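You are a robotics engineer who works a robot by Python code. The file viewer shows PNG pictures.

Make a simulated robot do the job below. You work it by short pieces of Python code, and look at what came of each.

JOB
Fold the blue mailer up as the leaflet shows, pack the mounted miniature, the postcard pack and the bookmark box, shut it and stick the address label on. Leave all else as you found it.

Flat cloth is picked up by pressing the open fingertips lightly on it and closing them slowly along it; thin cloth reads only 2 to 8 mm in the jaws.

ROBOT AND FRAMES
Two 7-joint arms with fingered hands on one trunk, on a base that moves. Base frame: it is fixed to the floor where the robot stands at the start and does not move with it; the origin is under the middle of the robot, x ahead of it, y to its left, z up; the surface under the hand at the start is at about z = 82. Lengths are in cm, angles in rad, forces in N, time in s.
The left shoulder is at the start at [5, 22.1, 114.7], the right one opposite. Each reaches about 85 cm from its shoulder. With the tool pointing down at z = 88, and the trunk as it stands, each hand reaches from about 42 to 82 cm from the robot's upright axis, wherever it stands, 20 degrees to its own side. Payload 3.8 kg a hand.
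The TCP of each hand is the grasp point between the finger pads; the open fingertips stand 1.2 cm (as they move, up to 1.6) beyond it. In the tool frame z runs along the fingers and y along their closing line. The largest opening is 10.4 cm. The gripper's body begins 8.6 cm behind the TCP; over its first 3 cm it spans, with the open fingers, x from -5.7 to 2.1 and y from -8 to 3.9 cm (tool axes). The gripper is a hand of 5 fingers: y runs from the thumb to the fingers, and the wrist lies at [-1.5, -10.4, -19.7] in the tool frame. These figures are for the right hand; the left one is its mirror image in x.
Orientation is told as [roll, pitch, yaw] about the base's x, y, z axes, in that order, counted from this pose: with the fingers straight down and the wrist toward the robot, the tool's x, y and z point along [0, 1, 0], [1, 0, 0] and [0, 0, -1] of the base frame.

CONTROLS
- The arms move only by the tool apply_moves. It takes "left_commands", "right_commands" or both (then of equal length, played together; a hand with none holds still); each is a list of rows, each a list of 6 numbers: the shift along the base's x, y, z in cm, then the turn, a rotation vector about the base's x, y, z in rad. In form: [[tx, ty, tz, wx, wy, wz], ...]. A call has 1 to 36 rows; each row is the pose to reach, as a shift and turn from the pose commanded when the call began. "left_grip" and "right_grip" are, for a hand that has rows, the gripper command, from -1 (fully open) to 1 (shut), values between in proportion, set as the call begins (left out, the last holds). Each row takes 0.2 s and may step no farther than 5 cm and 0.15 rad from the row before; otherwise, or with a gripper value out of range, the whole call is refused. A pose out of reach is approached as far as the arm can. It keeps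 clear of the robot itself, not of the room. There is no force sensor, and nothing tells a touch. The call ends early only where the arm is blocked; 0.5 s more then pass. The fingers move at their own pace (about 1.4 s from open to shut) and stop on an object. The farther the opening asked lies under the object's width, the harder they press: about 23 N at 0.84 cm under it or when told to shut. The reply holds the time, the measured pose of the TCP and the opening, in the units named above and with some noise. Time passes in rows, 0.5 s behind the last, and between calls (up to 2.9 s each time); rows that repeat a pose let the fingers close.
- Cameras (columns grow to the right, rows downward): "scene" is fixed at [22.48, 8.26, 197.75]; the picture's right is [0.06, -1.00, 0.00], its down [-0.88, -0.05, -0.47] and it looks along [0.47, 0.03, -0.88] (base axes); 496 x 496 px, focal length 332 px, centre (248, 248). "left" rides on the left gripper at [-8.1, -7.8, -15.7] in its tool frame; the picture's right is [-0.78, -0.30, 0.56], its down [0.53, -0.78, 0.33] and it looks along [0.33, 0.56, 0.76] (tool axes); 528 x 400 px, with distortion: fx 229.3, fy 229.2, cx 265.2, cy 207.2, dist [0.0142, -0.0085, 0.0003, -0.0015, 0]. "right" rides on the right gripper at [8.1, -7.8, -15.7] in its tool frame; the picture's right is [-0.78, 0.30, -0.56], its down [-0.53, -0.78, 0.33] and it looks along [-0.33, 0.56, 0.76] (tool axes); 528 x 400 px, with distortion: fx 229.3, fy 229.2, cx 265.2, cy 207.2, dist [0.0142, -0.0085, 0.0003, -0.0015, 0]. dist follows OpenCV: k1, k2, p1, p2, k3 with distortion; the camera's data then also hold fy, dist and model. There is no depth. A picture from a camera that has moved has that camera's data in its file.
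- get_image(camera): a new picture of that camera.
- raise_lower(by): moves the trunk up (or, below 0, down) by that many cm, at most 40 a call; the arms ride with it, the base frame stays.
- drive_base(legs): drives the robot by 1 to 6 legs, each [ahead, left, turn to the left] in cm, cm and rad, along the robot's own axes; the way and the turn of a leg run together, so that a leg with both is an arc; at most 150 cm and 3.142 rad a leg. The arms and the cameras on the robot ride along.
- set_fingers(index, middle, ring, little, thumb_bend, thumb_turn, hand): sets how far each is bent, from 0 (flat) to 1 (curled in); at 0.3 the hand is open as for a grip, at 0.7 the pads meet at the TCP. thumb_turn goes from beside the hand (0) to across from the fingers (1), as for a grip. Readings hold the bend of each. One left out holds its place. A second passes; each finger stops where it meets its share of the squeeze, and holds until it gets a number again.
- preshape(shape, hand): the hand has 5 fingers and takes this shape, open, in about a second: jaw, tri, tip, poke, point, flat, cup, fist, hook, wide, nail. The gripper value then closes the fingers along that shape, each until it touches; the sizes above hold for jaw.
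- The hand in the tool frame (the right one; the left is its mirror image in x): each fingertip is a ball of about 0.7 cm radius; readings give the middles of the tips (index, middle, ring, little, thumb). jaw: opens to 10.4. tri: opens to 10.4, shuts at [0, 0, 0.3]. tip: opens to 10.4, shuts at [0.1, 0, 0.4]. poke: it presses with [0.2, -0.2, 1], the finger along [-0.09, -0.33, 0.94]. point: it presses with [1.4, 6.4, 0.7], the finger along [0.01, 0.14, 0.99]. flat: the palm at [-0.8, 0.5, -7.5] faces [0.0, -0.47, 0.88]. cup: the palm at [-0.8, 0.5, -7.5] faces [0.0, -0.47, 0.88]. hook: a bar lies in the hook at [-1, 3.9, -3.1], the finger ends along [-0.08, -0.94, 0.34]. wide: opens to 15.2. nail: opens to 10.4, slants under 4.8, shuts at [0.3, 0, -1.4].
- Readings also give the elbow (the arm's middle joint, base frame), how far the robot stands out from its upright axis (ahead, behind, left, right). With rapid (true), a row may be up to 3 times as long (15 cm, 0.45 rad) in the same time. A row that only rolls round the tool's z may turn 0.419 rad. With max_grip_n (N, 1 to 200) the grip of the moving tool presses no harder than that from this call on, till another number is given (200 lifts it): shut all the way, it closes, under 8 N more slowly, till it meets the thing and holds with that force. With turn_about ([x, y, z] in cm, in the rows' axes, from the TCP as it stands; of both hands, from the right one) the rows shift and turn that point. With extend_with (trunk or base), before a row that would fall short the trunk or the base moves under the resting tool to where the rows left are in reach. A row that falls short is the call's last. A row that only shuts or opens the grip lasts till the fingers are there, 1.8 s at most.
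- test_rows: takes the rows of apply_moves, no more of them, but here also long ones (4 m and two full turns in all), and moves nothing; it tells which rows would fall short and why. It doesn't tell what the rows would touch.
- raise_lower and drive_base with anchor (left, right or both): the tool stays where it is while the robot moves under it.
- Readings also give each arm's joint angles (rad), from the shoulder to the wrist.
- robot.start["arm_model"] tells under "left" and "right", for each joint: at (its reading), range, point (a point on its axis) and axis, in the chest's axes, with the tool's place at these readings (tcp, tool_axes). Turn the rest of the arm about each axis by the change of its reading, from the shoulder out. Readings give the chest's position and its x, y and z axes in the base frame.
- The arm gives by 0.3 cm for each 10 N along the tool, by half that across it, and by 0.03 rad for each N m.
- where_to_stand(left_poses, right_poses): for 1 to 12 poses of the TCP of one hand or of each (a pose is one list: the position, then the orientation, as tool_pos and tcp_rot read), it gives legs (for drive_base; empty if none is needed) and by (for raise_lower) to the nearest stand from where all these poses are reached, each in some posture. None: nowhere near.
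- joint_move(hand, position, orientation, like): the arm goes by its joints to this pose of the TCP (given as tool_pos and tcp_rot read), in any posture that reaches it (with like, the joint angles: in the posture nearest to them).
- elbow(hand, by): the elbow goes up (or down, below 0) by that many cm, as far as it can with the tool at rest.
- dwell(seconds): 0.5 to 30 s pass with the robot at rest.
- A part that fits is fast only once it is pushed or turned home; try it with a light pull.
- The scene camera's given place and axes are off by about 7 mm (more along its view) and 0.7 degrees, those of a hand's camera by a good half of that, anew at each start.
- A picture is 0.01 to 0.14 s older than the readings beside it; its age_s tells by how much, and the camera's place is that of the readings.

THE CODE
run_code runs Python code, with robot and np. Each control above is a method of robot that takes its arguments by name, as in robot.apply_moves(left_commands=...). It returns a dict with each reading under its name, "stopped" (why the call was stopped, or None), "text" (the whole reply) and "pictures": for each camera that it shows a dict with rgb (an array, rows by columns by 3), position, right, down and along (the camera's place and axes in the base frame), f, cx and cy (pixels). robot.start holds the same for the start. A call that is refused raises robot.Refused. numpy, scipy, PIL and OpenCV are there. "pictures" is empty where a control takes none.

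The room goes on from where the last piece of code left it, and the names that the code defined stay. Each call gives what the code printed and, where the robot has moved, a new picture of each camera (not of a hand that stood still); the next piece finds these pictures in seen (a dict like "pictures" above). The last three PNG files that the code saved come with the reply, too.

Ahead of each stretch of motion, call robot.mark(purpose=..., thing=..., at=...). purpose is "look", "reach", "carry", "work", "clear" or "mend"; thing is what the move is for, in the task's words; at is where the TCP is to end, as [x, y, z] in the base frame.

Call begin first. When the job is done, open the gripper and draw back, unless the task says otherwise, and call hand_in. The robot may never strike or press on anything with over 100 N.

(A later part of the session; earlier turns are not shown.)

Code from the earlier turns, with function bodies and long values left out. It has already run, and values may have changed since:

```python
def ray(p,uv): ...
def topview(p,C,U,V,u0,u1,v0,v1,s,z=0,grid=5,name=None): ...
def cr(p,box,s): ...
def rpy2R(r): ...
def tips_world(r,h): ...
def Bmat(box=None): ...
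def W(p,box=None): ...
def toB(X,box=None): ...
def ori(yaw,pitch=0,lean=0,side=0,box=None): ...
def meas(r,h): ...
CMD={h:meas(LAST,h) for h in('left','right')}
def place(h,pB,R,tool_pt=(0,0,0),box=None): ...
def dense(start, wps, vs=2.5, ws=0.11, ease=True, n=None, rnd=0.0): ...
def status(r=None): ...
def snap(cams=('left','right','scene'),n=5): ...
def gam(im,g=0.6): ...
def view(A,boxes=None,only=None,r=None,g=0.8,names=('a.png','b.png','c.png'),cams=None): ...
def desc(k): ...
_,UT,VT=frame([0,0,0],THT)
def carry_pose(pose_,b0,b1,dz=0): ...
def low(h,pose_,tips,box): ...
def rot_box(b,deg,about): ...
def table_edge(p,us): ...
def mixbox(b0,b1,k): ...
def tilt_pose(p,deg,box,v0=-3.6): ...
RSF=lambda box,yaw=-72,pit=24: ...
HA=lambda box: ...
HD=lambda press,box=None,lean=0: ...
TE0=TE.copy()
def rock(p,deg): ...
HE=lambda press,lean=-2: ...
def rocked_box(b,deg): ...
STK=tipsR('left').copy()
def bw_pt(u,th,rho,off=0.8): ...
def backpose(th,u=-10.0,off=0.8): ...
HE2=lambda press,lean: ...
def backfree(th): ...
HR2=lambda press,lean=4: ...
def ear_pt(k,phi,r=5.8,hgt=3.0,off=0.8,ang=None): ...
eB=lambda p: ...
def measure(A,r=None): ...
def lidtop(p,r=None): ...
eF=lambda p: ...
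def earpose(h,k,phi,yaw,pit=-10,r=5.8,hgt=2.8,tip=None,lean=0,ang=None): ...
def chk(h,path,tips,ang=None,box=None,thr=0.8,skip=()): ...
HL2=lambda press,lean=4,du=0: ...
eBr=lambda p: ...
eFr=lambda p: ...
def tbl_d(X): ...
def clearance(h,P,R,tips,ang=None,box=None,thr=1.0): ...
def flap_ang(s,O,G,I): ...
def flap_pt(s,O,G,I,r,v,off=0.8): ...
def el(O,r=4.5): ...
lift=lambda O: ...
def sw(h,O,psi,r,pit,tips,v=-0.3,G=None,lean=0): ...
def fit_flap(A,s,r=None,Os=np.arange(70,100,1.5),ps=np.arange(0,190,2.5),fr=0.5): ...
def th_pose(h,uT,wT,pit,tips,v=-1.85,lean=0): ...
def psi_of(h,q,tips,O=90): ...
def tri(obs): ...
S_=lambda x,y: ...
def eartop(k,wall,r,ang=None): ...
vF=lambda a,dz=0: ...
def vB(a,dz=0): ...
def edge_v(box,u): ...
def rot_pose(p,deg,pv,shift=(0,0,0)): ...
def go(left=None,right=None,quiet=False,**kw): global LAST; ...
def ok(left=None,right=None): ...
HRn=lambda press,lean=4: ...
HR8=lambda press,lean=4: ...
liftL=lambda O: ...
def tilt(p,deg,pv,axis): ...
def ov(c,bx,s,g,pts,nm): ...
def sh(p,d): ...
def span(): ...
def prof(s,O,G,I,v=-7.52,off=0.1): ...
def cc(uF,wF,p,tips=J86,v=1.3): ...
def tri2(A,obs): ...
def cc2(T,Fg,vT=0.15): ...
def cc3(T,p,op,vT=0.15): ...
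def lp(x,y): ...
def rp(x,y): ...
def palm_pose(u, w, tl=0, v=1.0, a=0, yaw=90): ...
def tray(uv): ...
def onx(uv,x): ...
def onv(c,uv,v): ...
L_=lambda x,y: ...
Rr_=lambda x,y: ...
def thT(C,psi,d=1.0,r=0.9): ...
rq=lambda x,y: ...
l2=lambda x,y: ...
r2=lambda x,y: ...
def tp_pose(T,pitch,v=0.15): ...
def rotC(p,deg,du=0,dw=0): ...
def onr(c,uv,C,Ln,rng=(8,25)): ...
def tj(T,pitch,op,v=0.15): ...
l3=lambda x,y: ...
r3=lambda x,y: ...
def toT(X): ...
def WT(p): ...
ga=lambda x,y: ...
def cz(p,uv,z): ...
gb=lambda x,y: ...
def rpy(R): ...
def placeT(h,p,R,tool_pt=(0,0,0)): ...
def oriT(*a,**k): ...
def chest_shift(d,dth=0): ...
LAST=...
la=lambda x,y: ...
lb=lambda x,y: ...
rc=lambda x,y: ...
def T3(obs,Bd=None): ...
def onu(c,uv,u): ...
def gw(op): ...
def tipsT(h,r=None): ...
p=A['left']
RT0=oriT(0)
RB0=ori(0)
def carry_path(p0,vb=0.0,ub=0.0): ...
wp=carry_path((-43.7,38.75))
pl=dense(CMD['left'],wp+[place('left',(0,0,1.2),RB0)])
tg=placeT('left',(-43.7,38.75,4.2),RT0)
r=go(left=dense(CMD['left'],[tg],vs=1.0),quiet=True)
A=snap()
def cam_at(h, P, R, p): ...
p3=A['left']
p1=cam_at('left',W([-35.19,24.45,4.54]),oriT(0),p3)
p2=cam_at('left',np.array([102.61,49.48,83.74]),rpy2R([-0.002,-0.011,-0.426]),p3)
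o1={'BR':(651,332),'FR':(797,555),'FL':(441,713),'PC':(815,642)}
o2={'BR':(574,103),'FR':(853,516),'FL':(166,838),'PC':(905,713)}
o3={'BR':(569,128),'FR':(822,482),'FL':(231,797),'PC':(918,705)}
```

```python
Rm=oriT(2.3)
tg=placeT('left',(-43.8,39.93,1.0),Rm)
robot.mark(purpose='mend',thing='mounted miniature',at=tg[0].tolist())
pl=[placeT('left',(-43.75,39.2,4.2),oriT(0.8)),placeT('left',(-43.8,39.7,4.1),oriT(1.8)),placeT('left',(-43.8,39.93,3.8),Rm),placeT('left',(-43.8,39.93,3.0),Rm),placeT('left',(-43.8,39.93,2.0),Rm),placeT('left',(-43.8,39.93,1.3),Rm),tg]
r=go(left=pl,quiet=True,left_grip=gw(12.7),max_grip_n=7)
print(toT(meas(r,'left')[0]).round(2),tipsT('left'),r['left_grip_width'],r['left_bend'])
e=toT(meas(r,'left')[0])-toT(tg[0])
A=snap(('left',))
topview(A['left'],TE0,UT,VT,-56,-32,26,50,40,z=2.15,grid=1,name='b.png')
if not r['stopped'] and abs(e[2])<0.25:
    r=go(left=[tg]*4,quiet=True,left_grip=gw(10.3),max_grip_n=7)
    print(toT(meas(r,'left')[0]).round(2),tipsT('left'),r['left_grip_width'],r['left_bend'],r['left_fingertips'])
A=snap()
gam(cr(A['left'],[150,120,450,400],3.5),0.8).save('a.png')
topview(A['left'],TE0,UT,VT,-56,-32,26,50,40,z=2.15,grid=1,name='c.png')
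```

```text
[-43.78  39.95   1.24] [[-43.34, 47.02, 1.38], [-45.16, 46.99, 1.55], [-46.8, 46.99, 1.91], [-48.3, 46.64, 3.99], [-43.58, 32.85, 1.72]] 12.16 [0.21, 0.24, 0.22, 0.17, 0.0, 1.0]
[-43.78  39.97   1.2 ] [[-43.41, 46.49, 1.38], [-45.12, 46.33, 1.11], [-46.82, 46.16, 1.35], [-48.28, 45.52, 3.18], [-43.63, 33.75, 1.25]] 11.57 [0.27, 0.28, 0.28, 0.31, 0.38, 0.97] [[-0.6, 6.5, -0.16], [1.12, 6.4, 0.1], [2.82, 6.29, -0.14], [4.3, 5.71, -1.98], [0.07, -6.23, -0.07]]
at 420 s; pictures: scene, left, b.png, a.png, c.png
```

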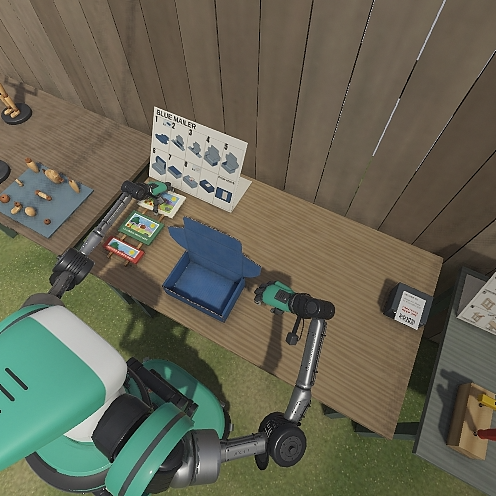

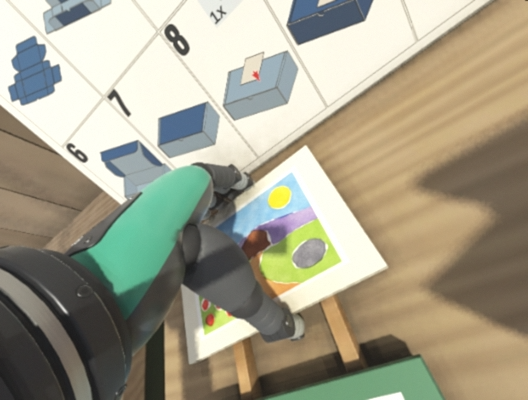

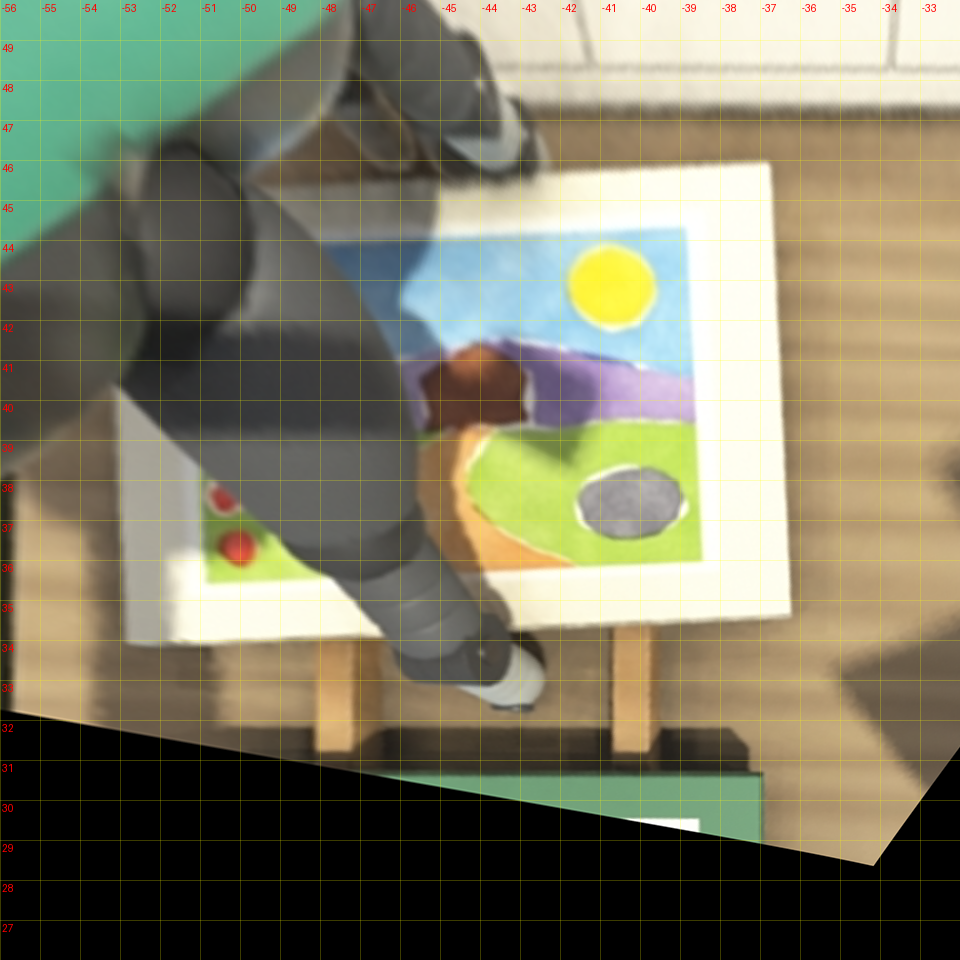

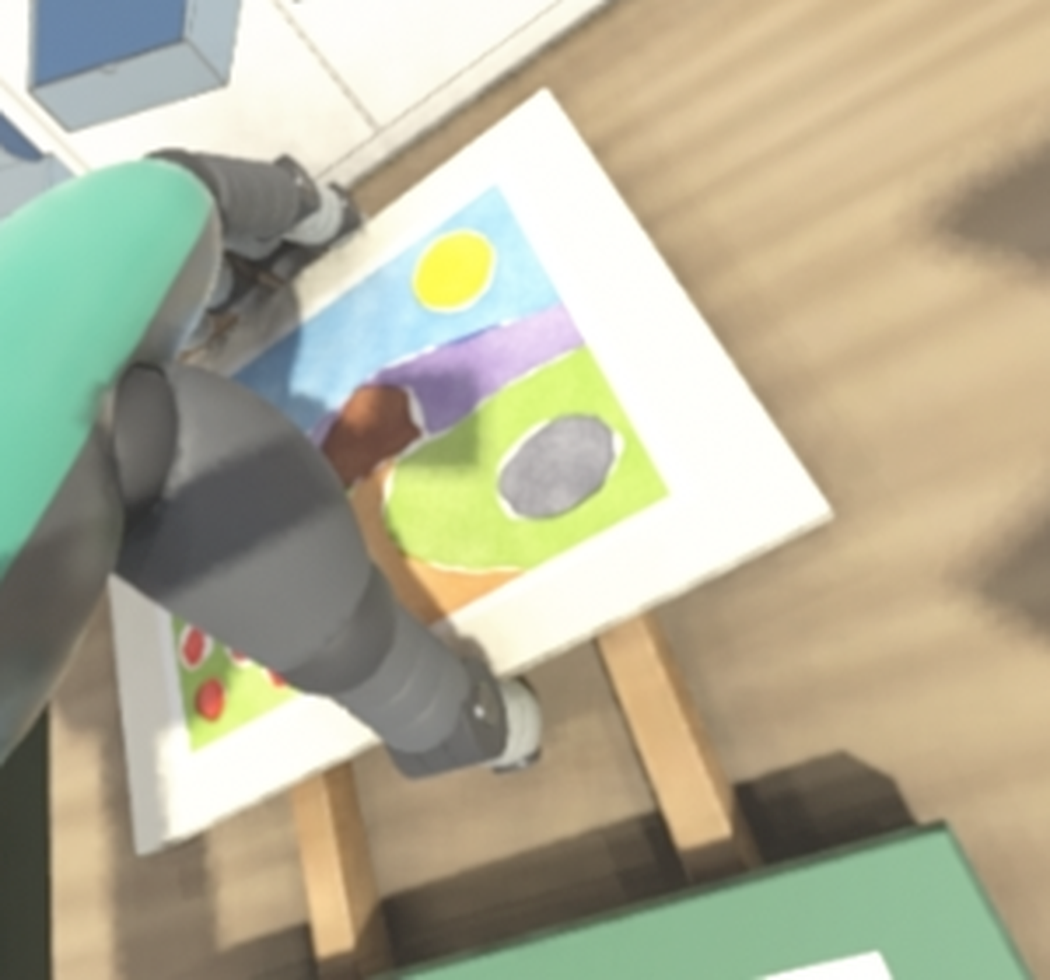

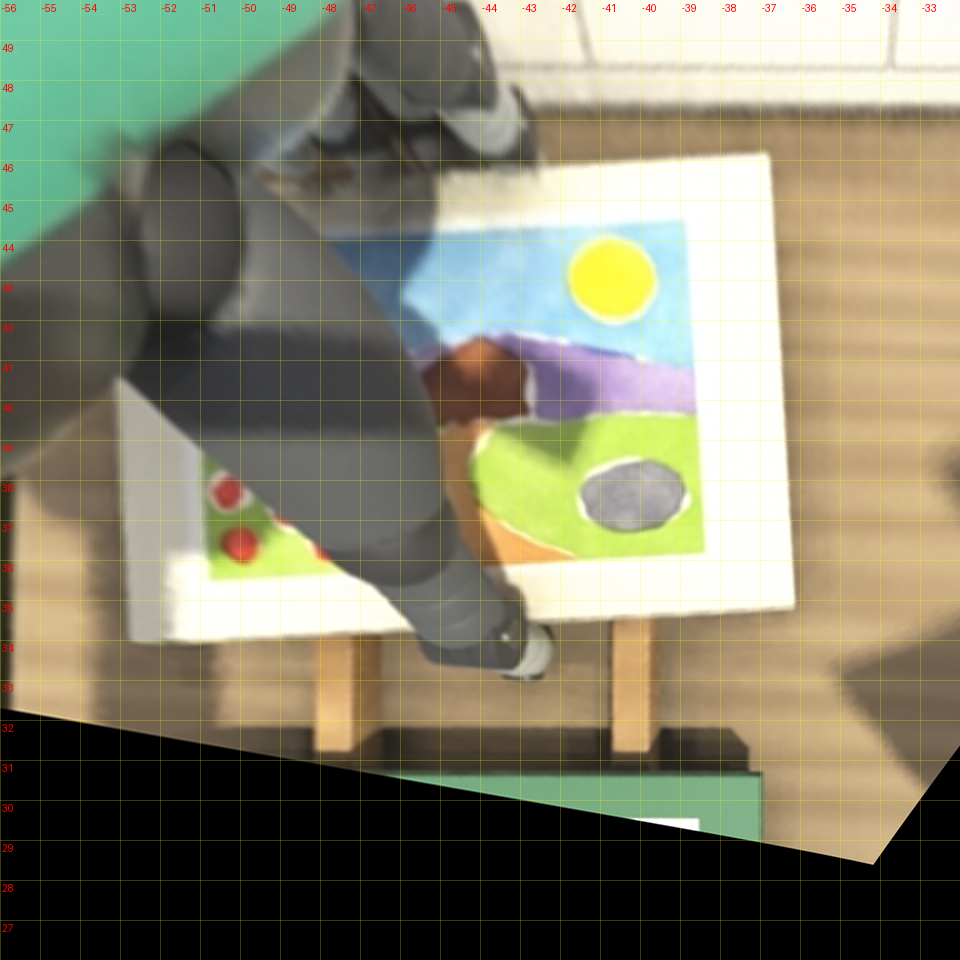

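```python
robot.mark(purpose='carry',thing='mounted miniature',at=place('left',(0,0,1.2),RB0)[0].tolist())
tg=placeT('left',(-43.8,39.93,3.0),Rm)
r=go(left=dense(CMD['left'],[tg],vs=0.8),quiet=True)
print(toT(meas(r,'left')[0]).round(2),tipsT('left'),r['left_grip_width'],r['left_bend'],r['left_fingertips'])
A=snap()
gam(cr(A['left'],[150,120,450,400],3.5),0.8).save('a.png')
topview(A['left'],TE0,UT,VT,-56,-32,26,50,40,z=4.15,grid=1,name='c.png')
```

```text
[-43.74  39.97   3.07] [[-43.4, 46.3, 3.13], [-45.03, 46.26, 2.88], [-46.7, 46.14, 3.16], [-48.24, 45.53, 5.04], [-43.43, 33.55, 3.28]] 11.81 [0.29, 0.28, 0.28, 0.31, 0.14, 0.97] [[-0.56, 6.31, -0.06], [1.07, 6.33, 0.19], [2.75, 6.27, -0.09], [4.3, 5.71, -1.98], [-0.08, -6.43, -0.22]]
at 421 s; pictures: scene, left, a.png, c.png
```

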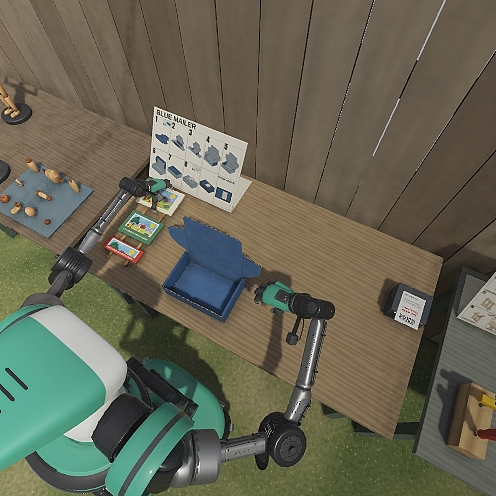

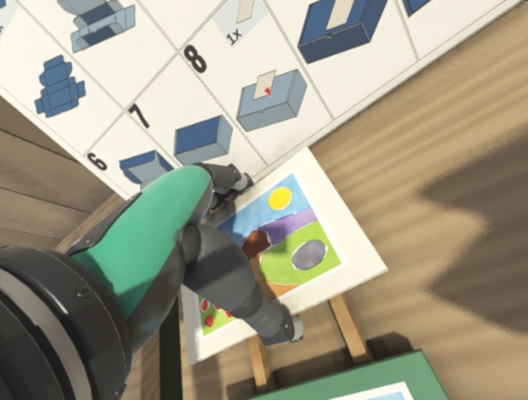

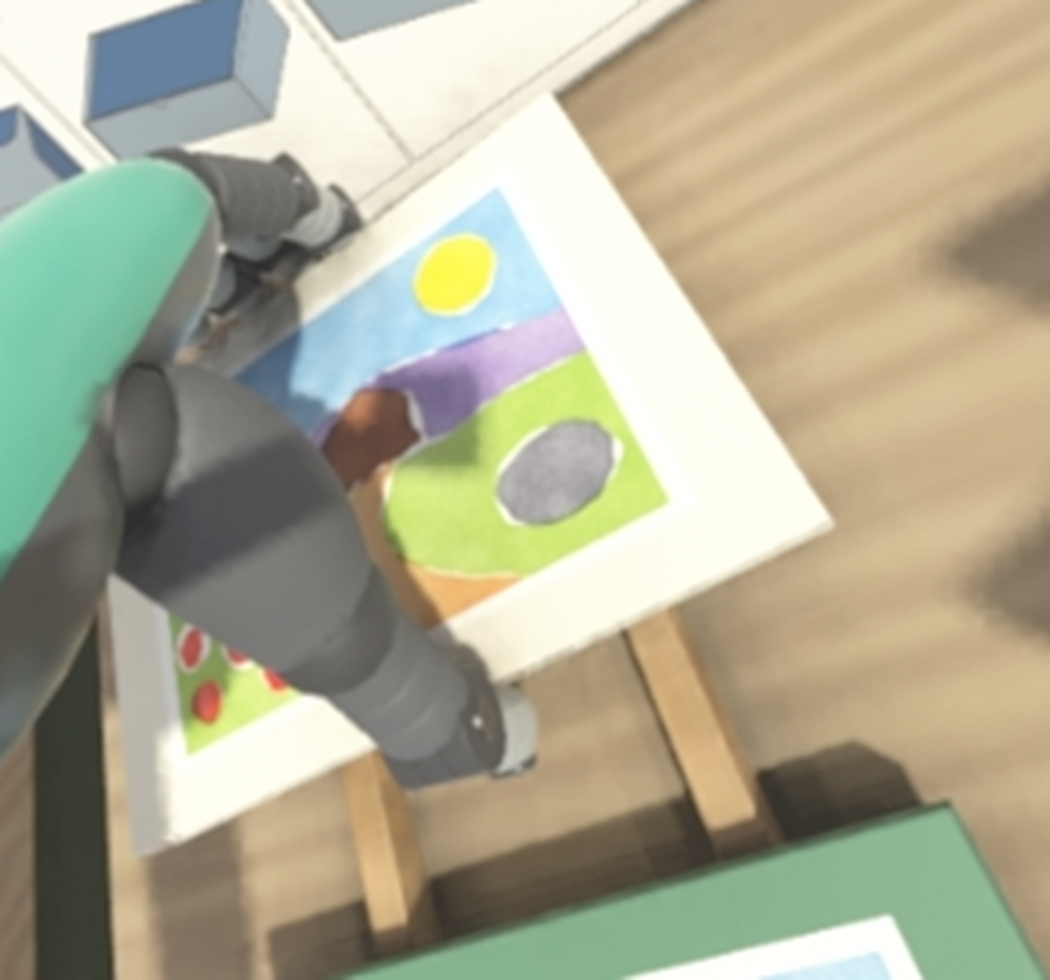

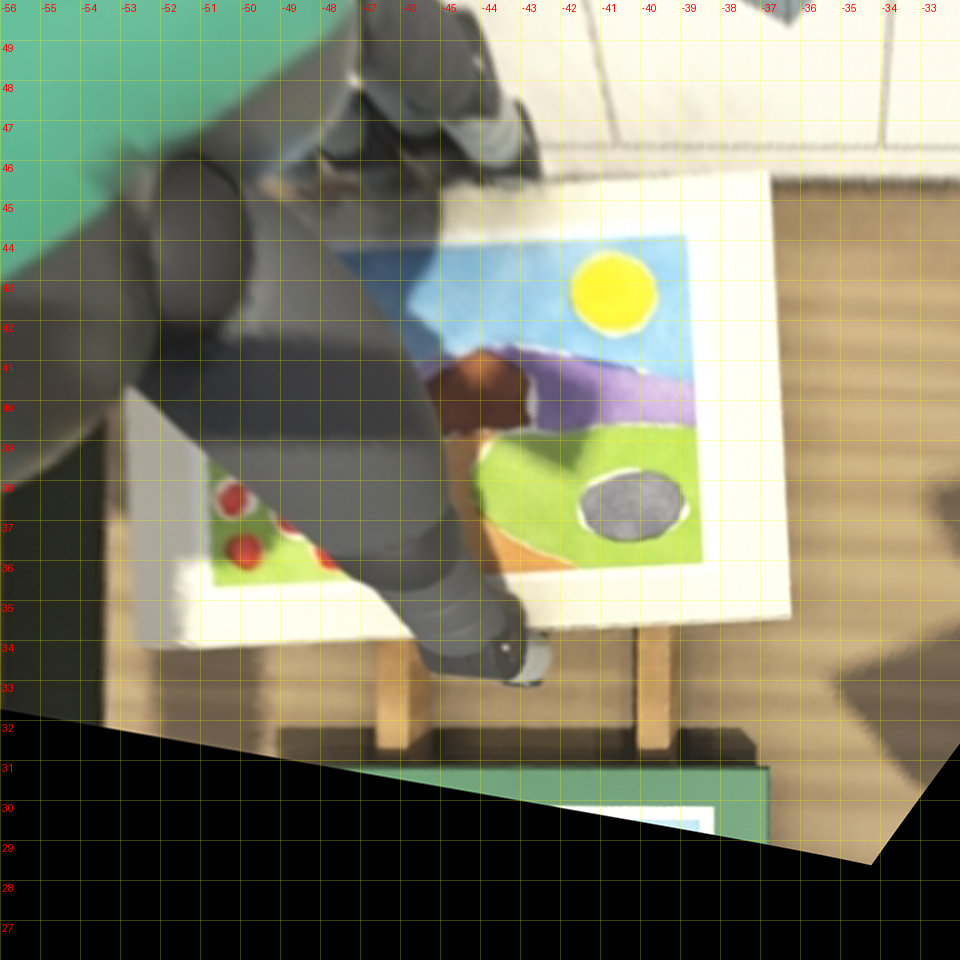

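```python
wp=[placeT('left',(-43.5,37.5,6.5),oriT(2.0))+(2.5,), placeT('left',(-39.5,20,10.5),oriT(1.2))+(3.5,),placeT('left',(-35,15.3,11.2),RB0)+(3.5,),placeT('left',(-29,13.6,11.3),RB0)+(3.5,),place('left',(-3,-0.9,11.0),RB0)+(3.5,),place('left',(0.6,-0.4,10.0),RB0)+(2.2,),place('left',(0.9,-0.1,9.0),RB0)+(1.5,)]
pl=dense(CMD['left'],wp)
print(len(pl),ok(left=pl))
tp=np.array(LAST['left_fingertips'])*[-1,1,1]
try: print(chk('left',pl,tp,thr=1.0))
except Exception as e: print(e)
r=go(left=pl)
A=snap()
view(A,cams=('left','right','scene'),r=r)
```

```text
20 True
{}
left tcpB [0.96 0.02 9.06] err [0.06 0.12 0.06] [ 0.003  0.001 -0.001] w 11.8 wide q [0.909, 0.347, -0.895, 2.019, 0.274, -1.876, 1.079] elb [-29. -19.  14.]
   tipsB [[1.56, 6.35, 9.02], [-0.11, 6.35, 8.89], [-1.86, 6.28, 9.24], [-3.34, 5.72, 11.06], [1.03, -6.41, 9.26]]
   tips [[-0.6, 6.33, 0.05], [1.07, 6.33, 0.19], [2.82, 6.26, -0.16], [4.3, 5.71, -1.98], [-0.08, -6.43, -0.22]] [0.29, 0.28, 0.29, 0.31, 0.14, 0.97]
right tcpB [24.25 -0.47 15.95] err [-0.    0.01  0.  ] [0. 0. 0.] w 3.3 jaw q [1.056, 0.817, -0.578, 1.492, 1.862, -1.604, -1.07] elb [ 42. -31.  22.]
   tipsB [[21.77, -0.79, 16.04], [21.97, 0.88, 15.97], [22.18, 2.59, 16.45], [22.39, 3.98, 17.65], [26.65, -0.74, 15.2]]
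   tips [[0.59, 2.4, 0.42], [-1.09, 2.36, 0.48], [-2.82, 2.44, 0.02], [-4.23, 2.63, -1.17], [0.02, -2.52, 0.22]] [0.57, 0.57, 0.57, 0.57, 0.57, 1.0]
t 425.1 stopped None chest [23.34, 48.11, 115.15]
at 425 s; pictures: scene, left, a.png, b.png, c.png
```

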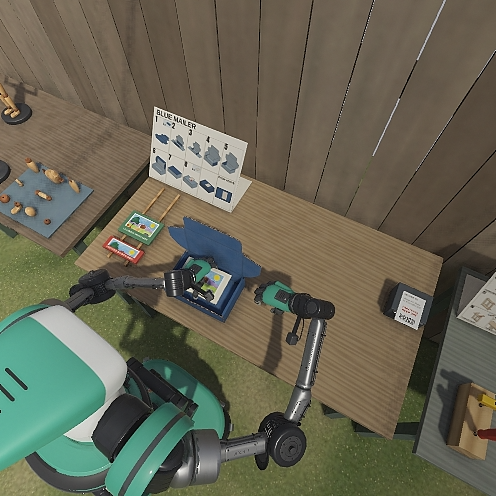

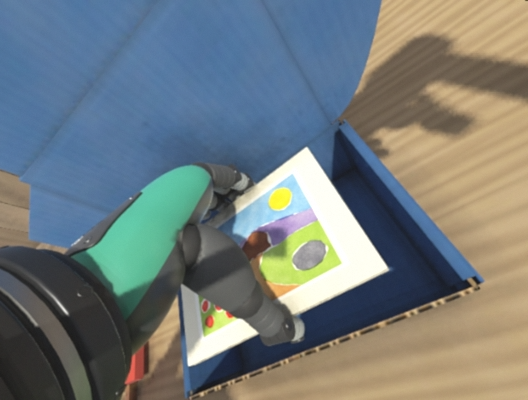

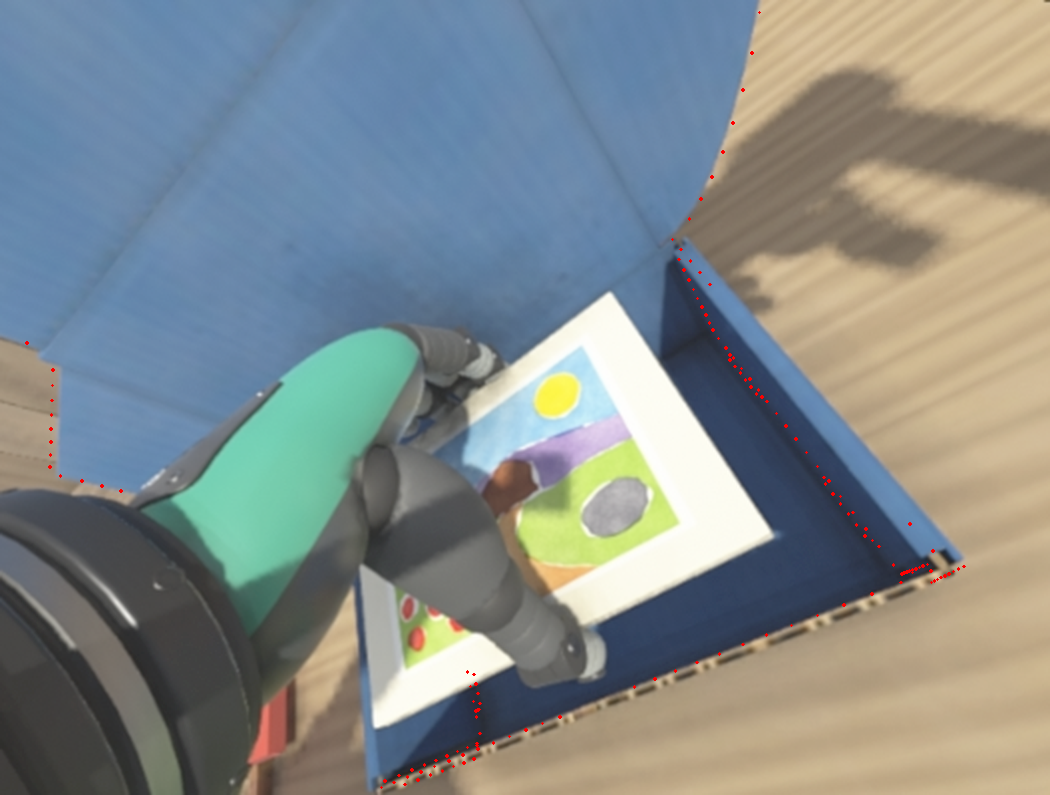

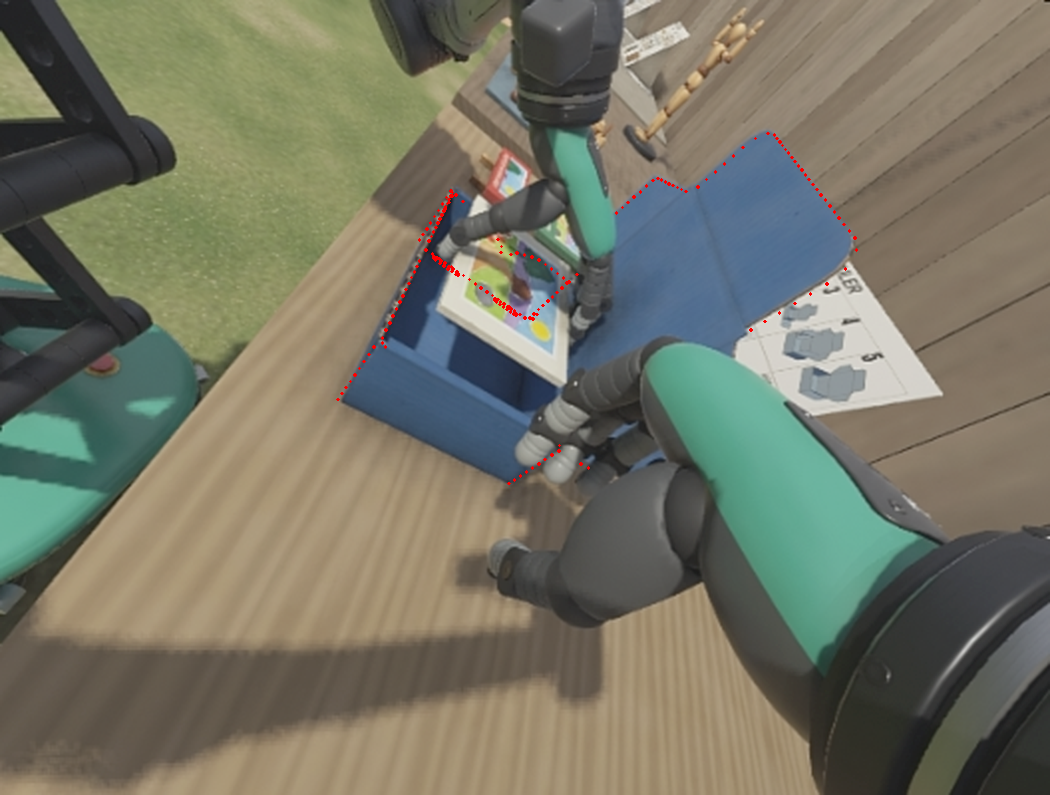

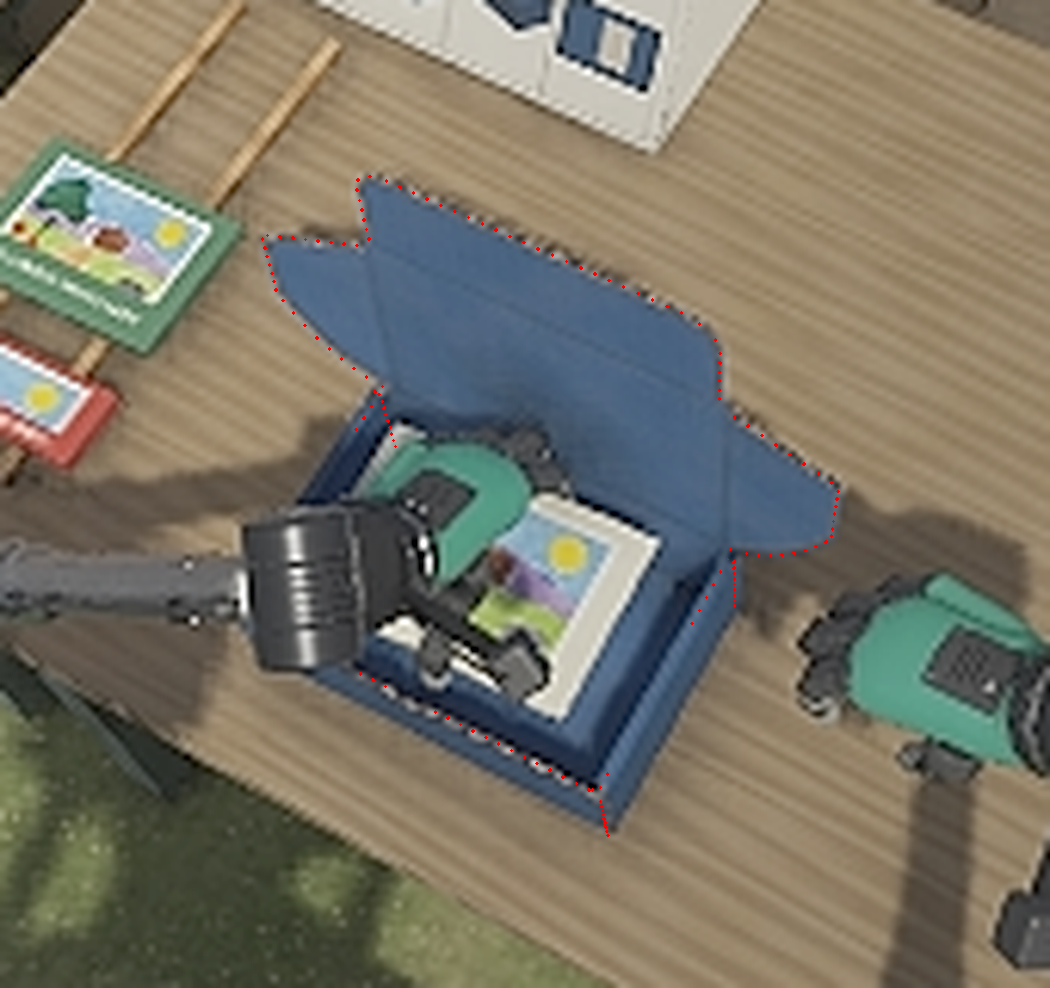

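```python
tg=place('left',(0.9,0.0,1.02),RB0)
pl=dense(CMD['left'],[place('left',(0.9,0.0,2.5),RB0)+(1.5,),tg+(0.8,)])
tp=np.array(LAST['left_fingertips'])*[-1,1,1]
print(len(pl),ok(left=pl),chk('left',pl,np.array(LAST['left_fingertips']),thr=0.8))
r=go(left=pl,quiet=True)
e=toB(meas(r,'left')[0])-toB(tg[0]); print(e.round(2),r['left_grip_width'],toB(tips_world(r,'left')).round(2).tolist())
A=snap(); view(A,cams=('left','right'),r=r,names=('a.png','b.png'))
if not r['stopped'] and abs(e[2])<0.4:
    robot.mark(purpose='clear',thing='mounted miniature',at=place('left',(0.9,0,10.5),RB0)[0].tolist())
    r=go(left=[tg]*2,left_grip=gw(12.0),quiet=True)
    print(r['left_grip_width'],toB(tips_world(r,'left')).round(2).tolist())
    A=snap(); view(A,cams=('left',),r=r,names=('c.png',))
```

```text
8 True {('F', 'thumb'): (0.38, 1), ('B', 'index'): (0.7, 7), ('B', 'middle'): (0.69, 7), ('base', 'index'): (0.19, 7), ('base', 'middle'): (0.05, 7), ('base', 'ring'): (0.4, 7), ('base', 'thumb'): (0.46, 7), ('B', 'ring'): (0.78, 7), ('tbl', 'index'): (0.37, 7), ('tbl', 'middle'): (0.23, 7), ('tbl', 'ring'): (0.58, 7), ('tbl', 'thumb'): (0.64, 7)}
[-0.14  0.06  0.1 ] 11.8 [[1.37, 6.39, 1.1], [-0.3, 6.39, 0.96], [-2.06, 6.32, 1.3], [-3.54, 5.77, 3.12], [0.84, -6.37, 1.3]]
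12.08 [[1.33, 6.51, 1.21], [-0.34, 6.49, 1.07], [-2.07, 6.39, 1.28], [-3.48, 5.93, 3.18], [0.81, -6.5, 1.37]]
at 428 s; pictures: scene, left, a.png, b.png, c.png
```

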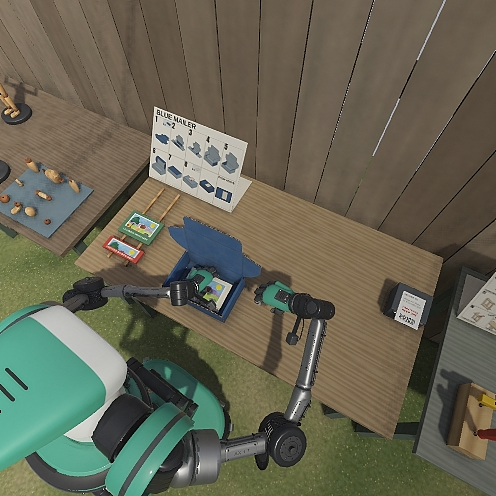

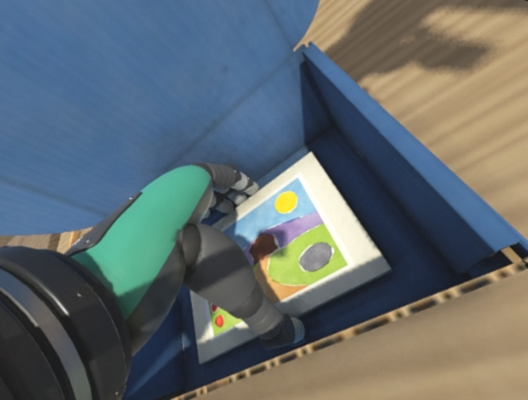

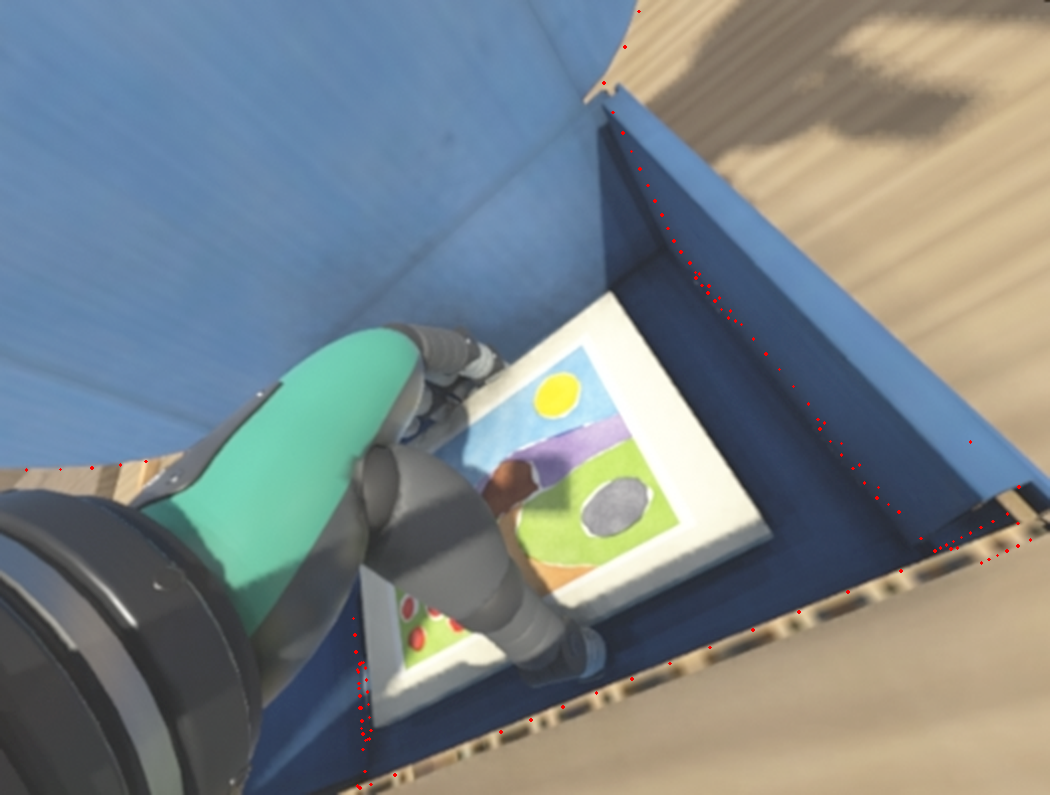

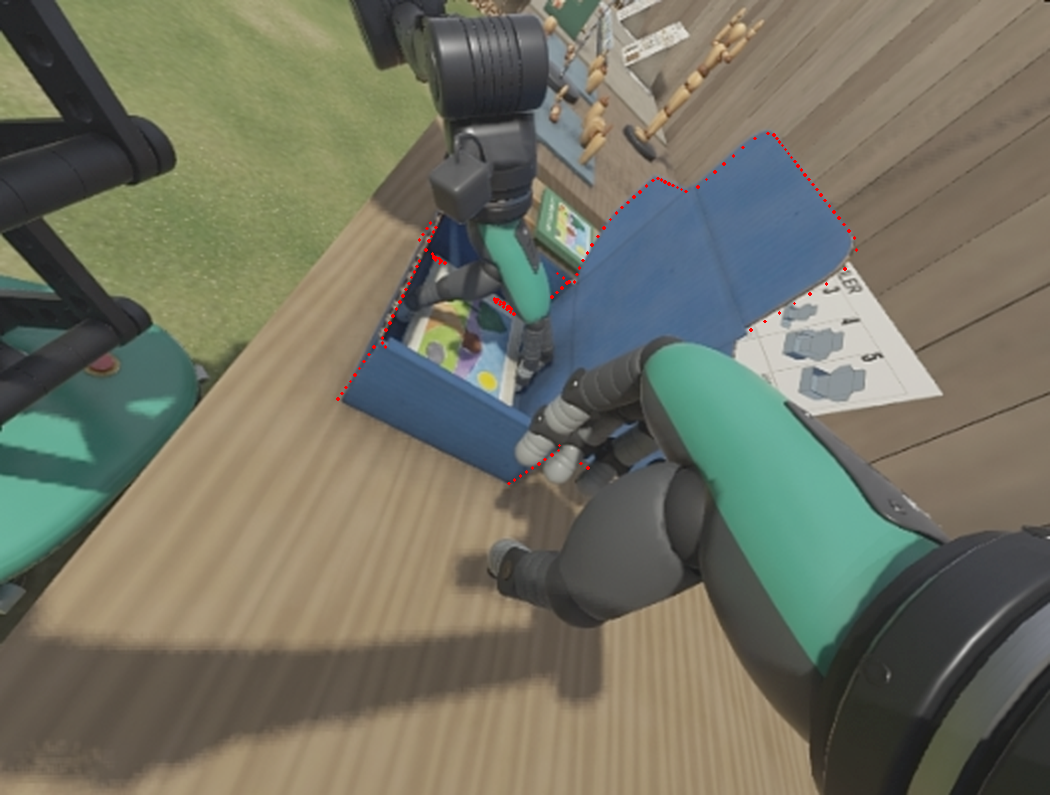

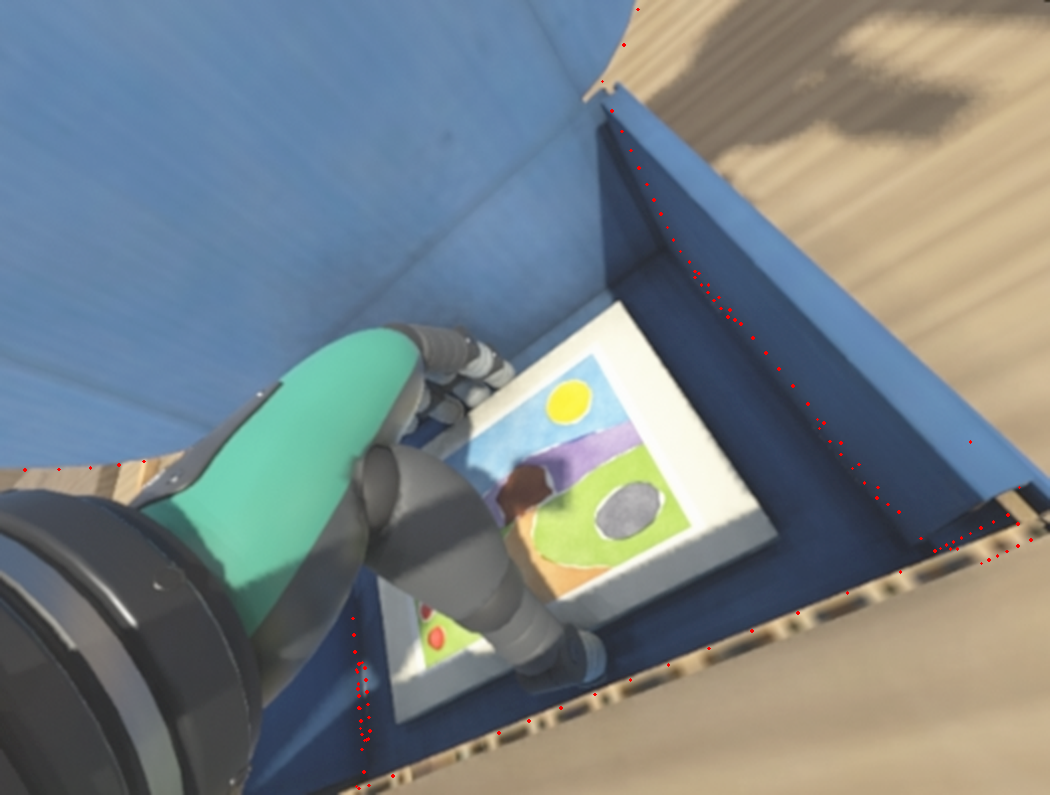

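```python
p=A['left']
def czB(p,uv,z):
    o=toB(p['position']); d=Bmat().T@np.array(ray(p,uv)).reshape(-1)[:3]; return (o+d*(z-o[2])/d[2]).round(2)
s=1050/528
print([czB(p,np.array(x)/s-.5,0.8) for x in[(619,301),(779,536),(398,723)]])
robot.mark(purpose='clear',thing='mounted miniature',at=place('left',(0.9,0,9.5),RB0)[0].tolist())
pl=dense(CMD['left'],[place('left',(0.85,0.05,2.5),RB0)+(1.5,),place('left',(0.85,0.05,8.8),RB0)+(2.5,),place('left',(-2,-0.5,10.3),RB0)+(3,),placeT('left',(-29,14,10.5),RB0)+(4,),placeT('left',(-37,17.5,9),RT0)+(3.5,),placeT('left',(-42.8,24.3,6.0),RT0)+(3,),placeT('left',(-43.6,25.25,4.6),RT0)+(1.5,)])
print(len(pl),ok(left=pl),chk('left',pl,np.array(LAST['left_fingertips']),thr=0.8))
robot.mark(purpose='reach',thing='postcard pack',at=placeT('left',(-43.6,25.25,1.7),RT0)[0].tolist())
r=go(left=pl,quiet=True)
print(toT(meas(r,'left')[0]).round(2),tipsT('left'),r['left_grip_width'])
A=snap()
topview(A['left'],TE0,UT,VT,-56,-32,12,36,40,z=2.7,grid=1,name='a.png')
view(A,cams=('right',),r=r,names=('b.png',))
```

```text
[array([8.03, 6.15, 0.8 ]), array([ 8.28, -5.36,  0.8 ]), array([-8.51, -5.71,  0.8 ])]
18 True {('F', 'thumb'): (0.35, 0), ('B', 'index'): (0.61, 0), ('B', 'middle'): (0.63, 0), ('B', 'ring'): (0.74, 0), ('L', 'middle'): (0.73, 1)}
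[-43.65  25.26   4.79] [[-43.04, 31.94, 4.96], [-44.81, 31.89, 4.9], [-46.47, 31.94, 5.16], [-47.98, 31.68, 7.17], [-43.66, 18.58, 5.02]] 11.95
at 432 s; pictures: scene, left, a.png, b.png
```

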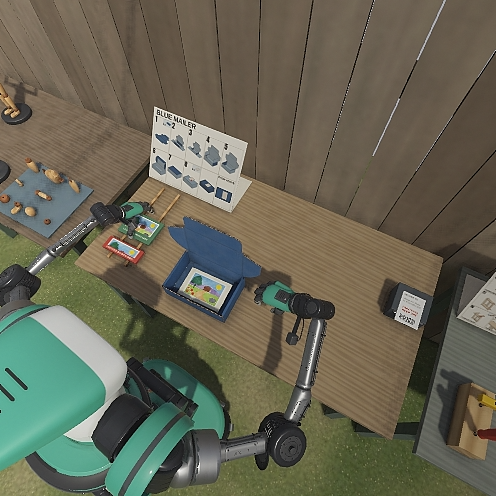

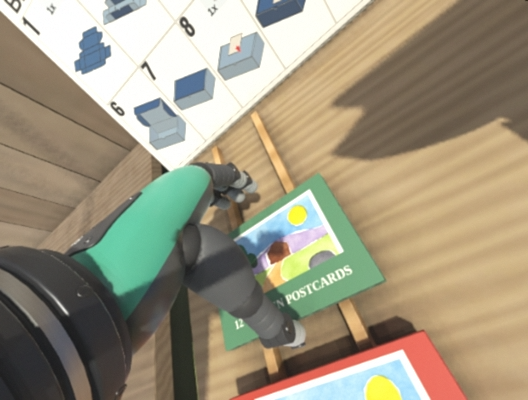

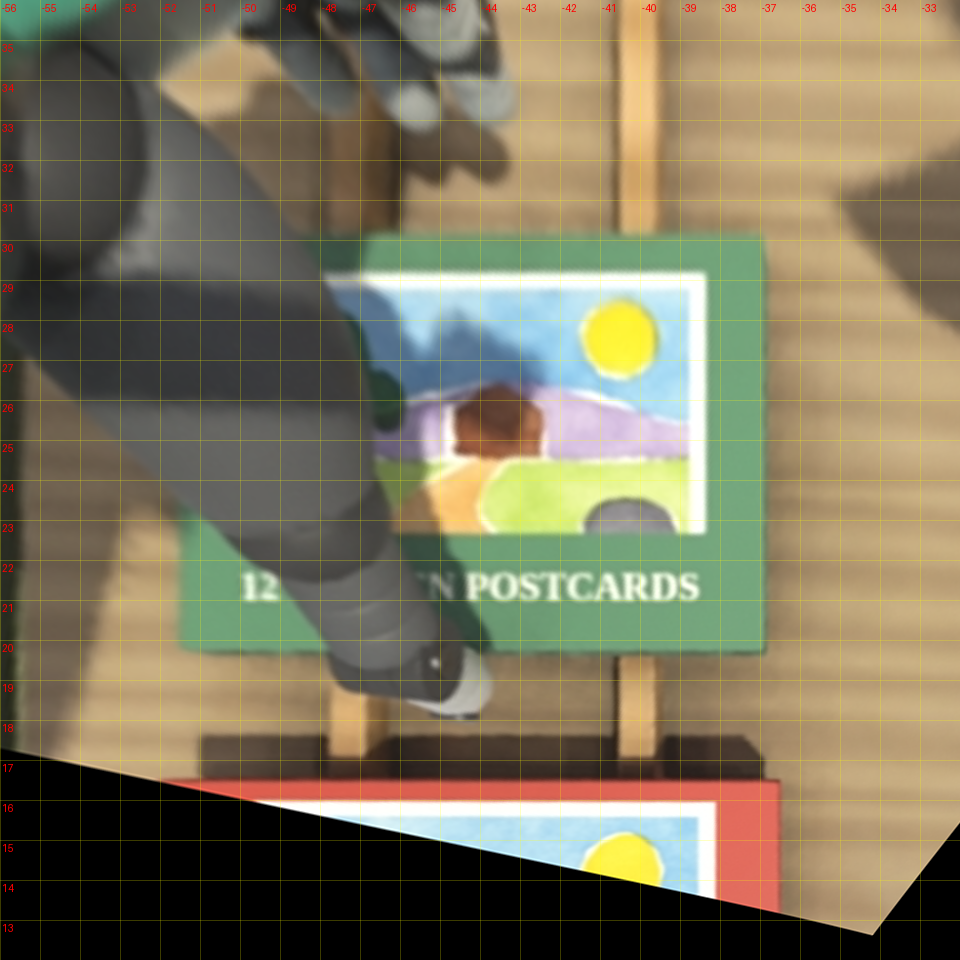

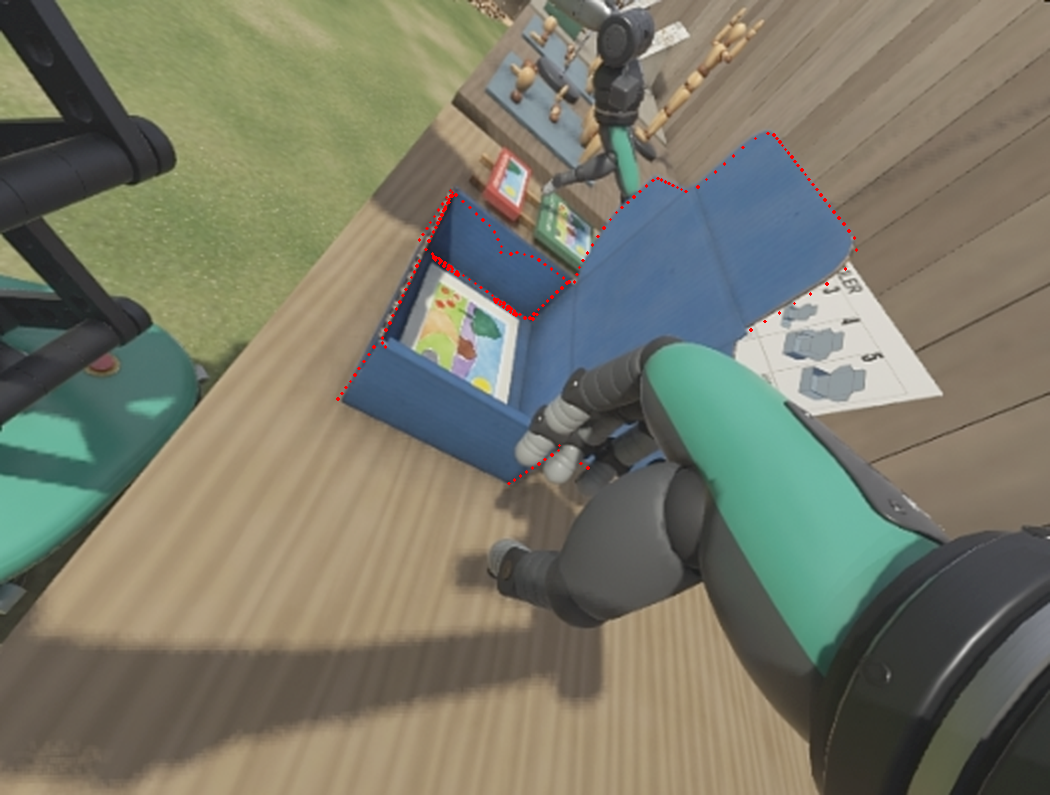

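```python
tg=placeT('left',(-43.5,24.95,1.5),RT0)
r=go(left=dense(CMD['left'],[placeT('left',(-43.5,24.95,3.8),RT0),tg],vs=1.0),quiet=True)
e=toT(meas(r,'left')[0])-toT(tg[0]); print(e.round(2),tipsT('left'),r['left_grip_width'])
if not r['stopped'] and abs(e[2])<0.3:
    r=go(left=[tg]*4,quiet=True,left_grip=gw(9.5),max_grip_n=9)
    print(toT(meas(r,'left')[0]).round(2),tipsT('left'),r['left_grip_width'],r['left_bend'])
    if r['left_grip_width']>10.1:
        robot.mark(purpose='carry',thing='postcard pack',at=place('left',(0.7,0,1.4),RB0)[0].tolist())
        r=go(left=dense(CMD['left'],[placeT('left',(-43.5,24.95,3.6),RT0)],vs=0.8),quiet=True)
        print(toT(meas(r,'left')[0]).round(2),tipsT('left'),r['left_grip_width'],r['left_bend'])
A=snap()
topview(A['left'],TE0,UT,VT,-56,-32,12,36,40,z=4.7,grid=1,name='a.png')
gam(cr(A['right'],[220,50,340,170],8),0.8).save('b.png')
```

```text
[-0.08  0.13  0.12] [[-42.96, 31.76, 1.77], [-44.73, 31.71, 1.72], [-46.39, 31.76, 1.98], [-47.9, 31.5, 3.99], [-43.58, 18.4, 1.87]] 11.95
[-43.54  25.17   1.8 ] [[-42.92, 31.35, 1.77], [-44.7, 31.16, 1.48], [-46.37, 31.13, 1.8], [-47.89, 30.76, 3.77], [-43.44, 19.24, 1.73]] 9.89 [0.29, 0.29, 0.3, 0.31, 0.37, 0.97]
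at 435 s; pictures: scene, left, a.png, b.png
```

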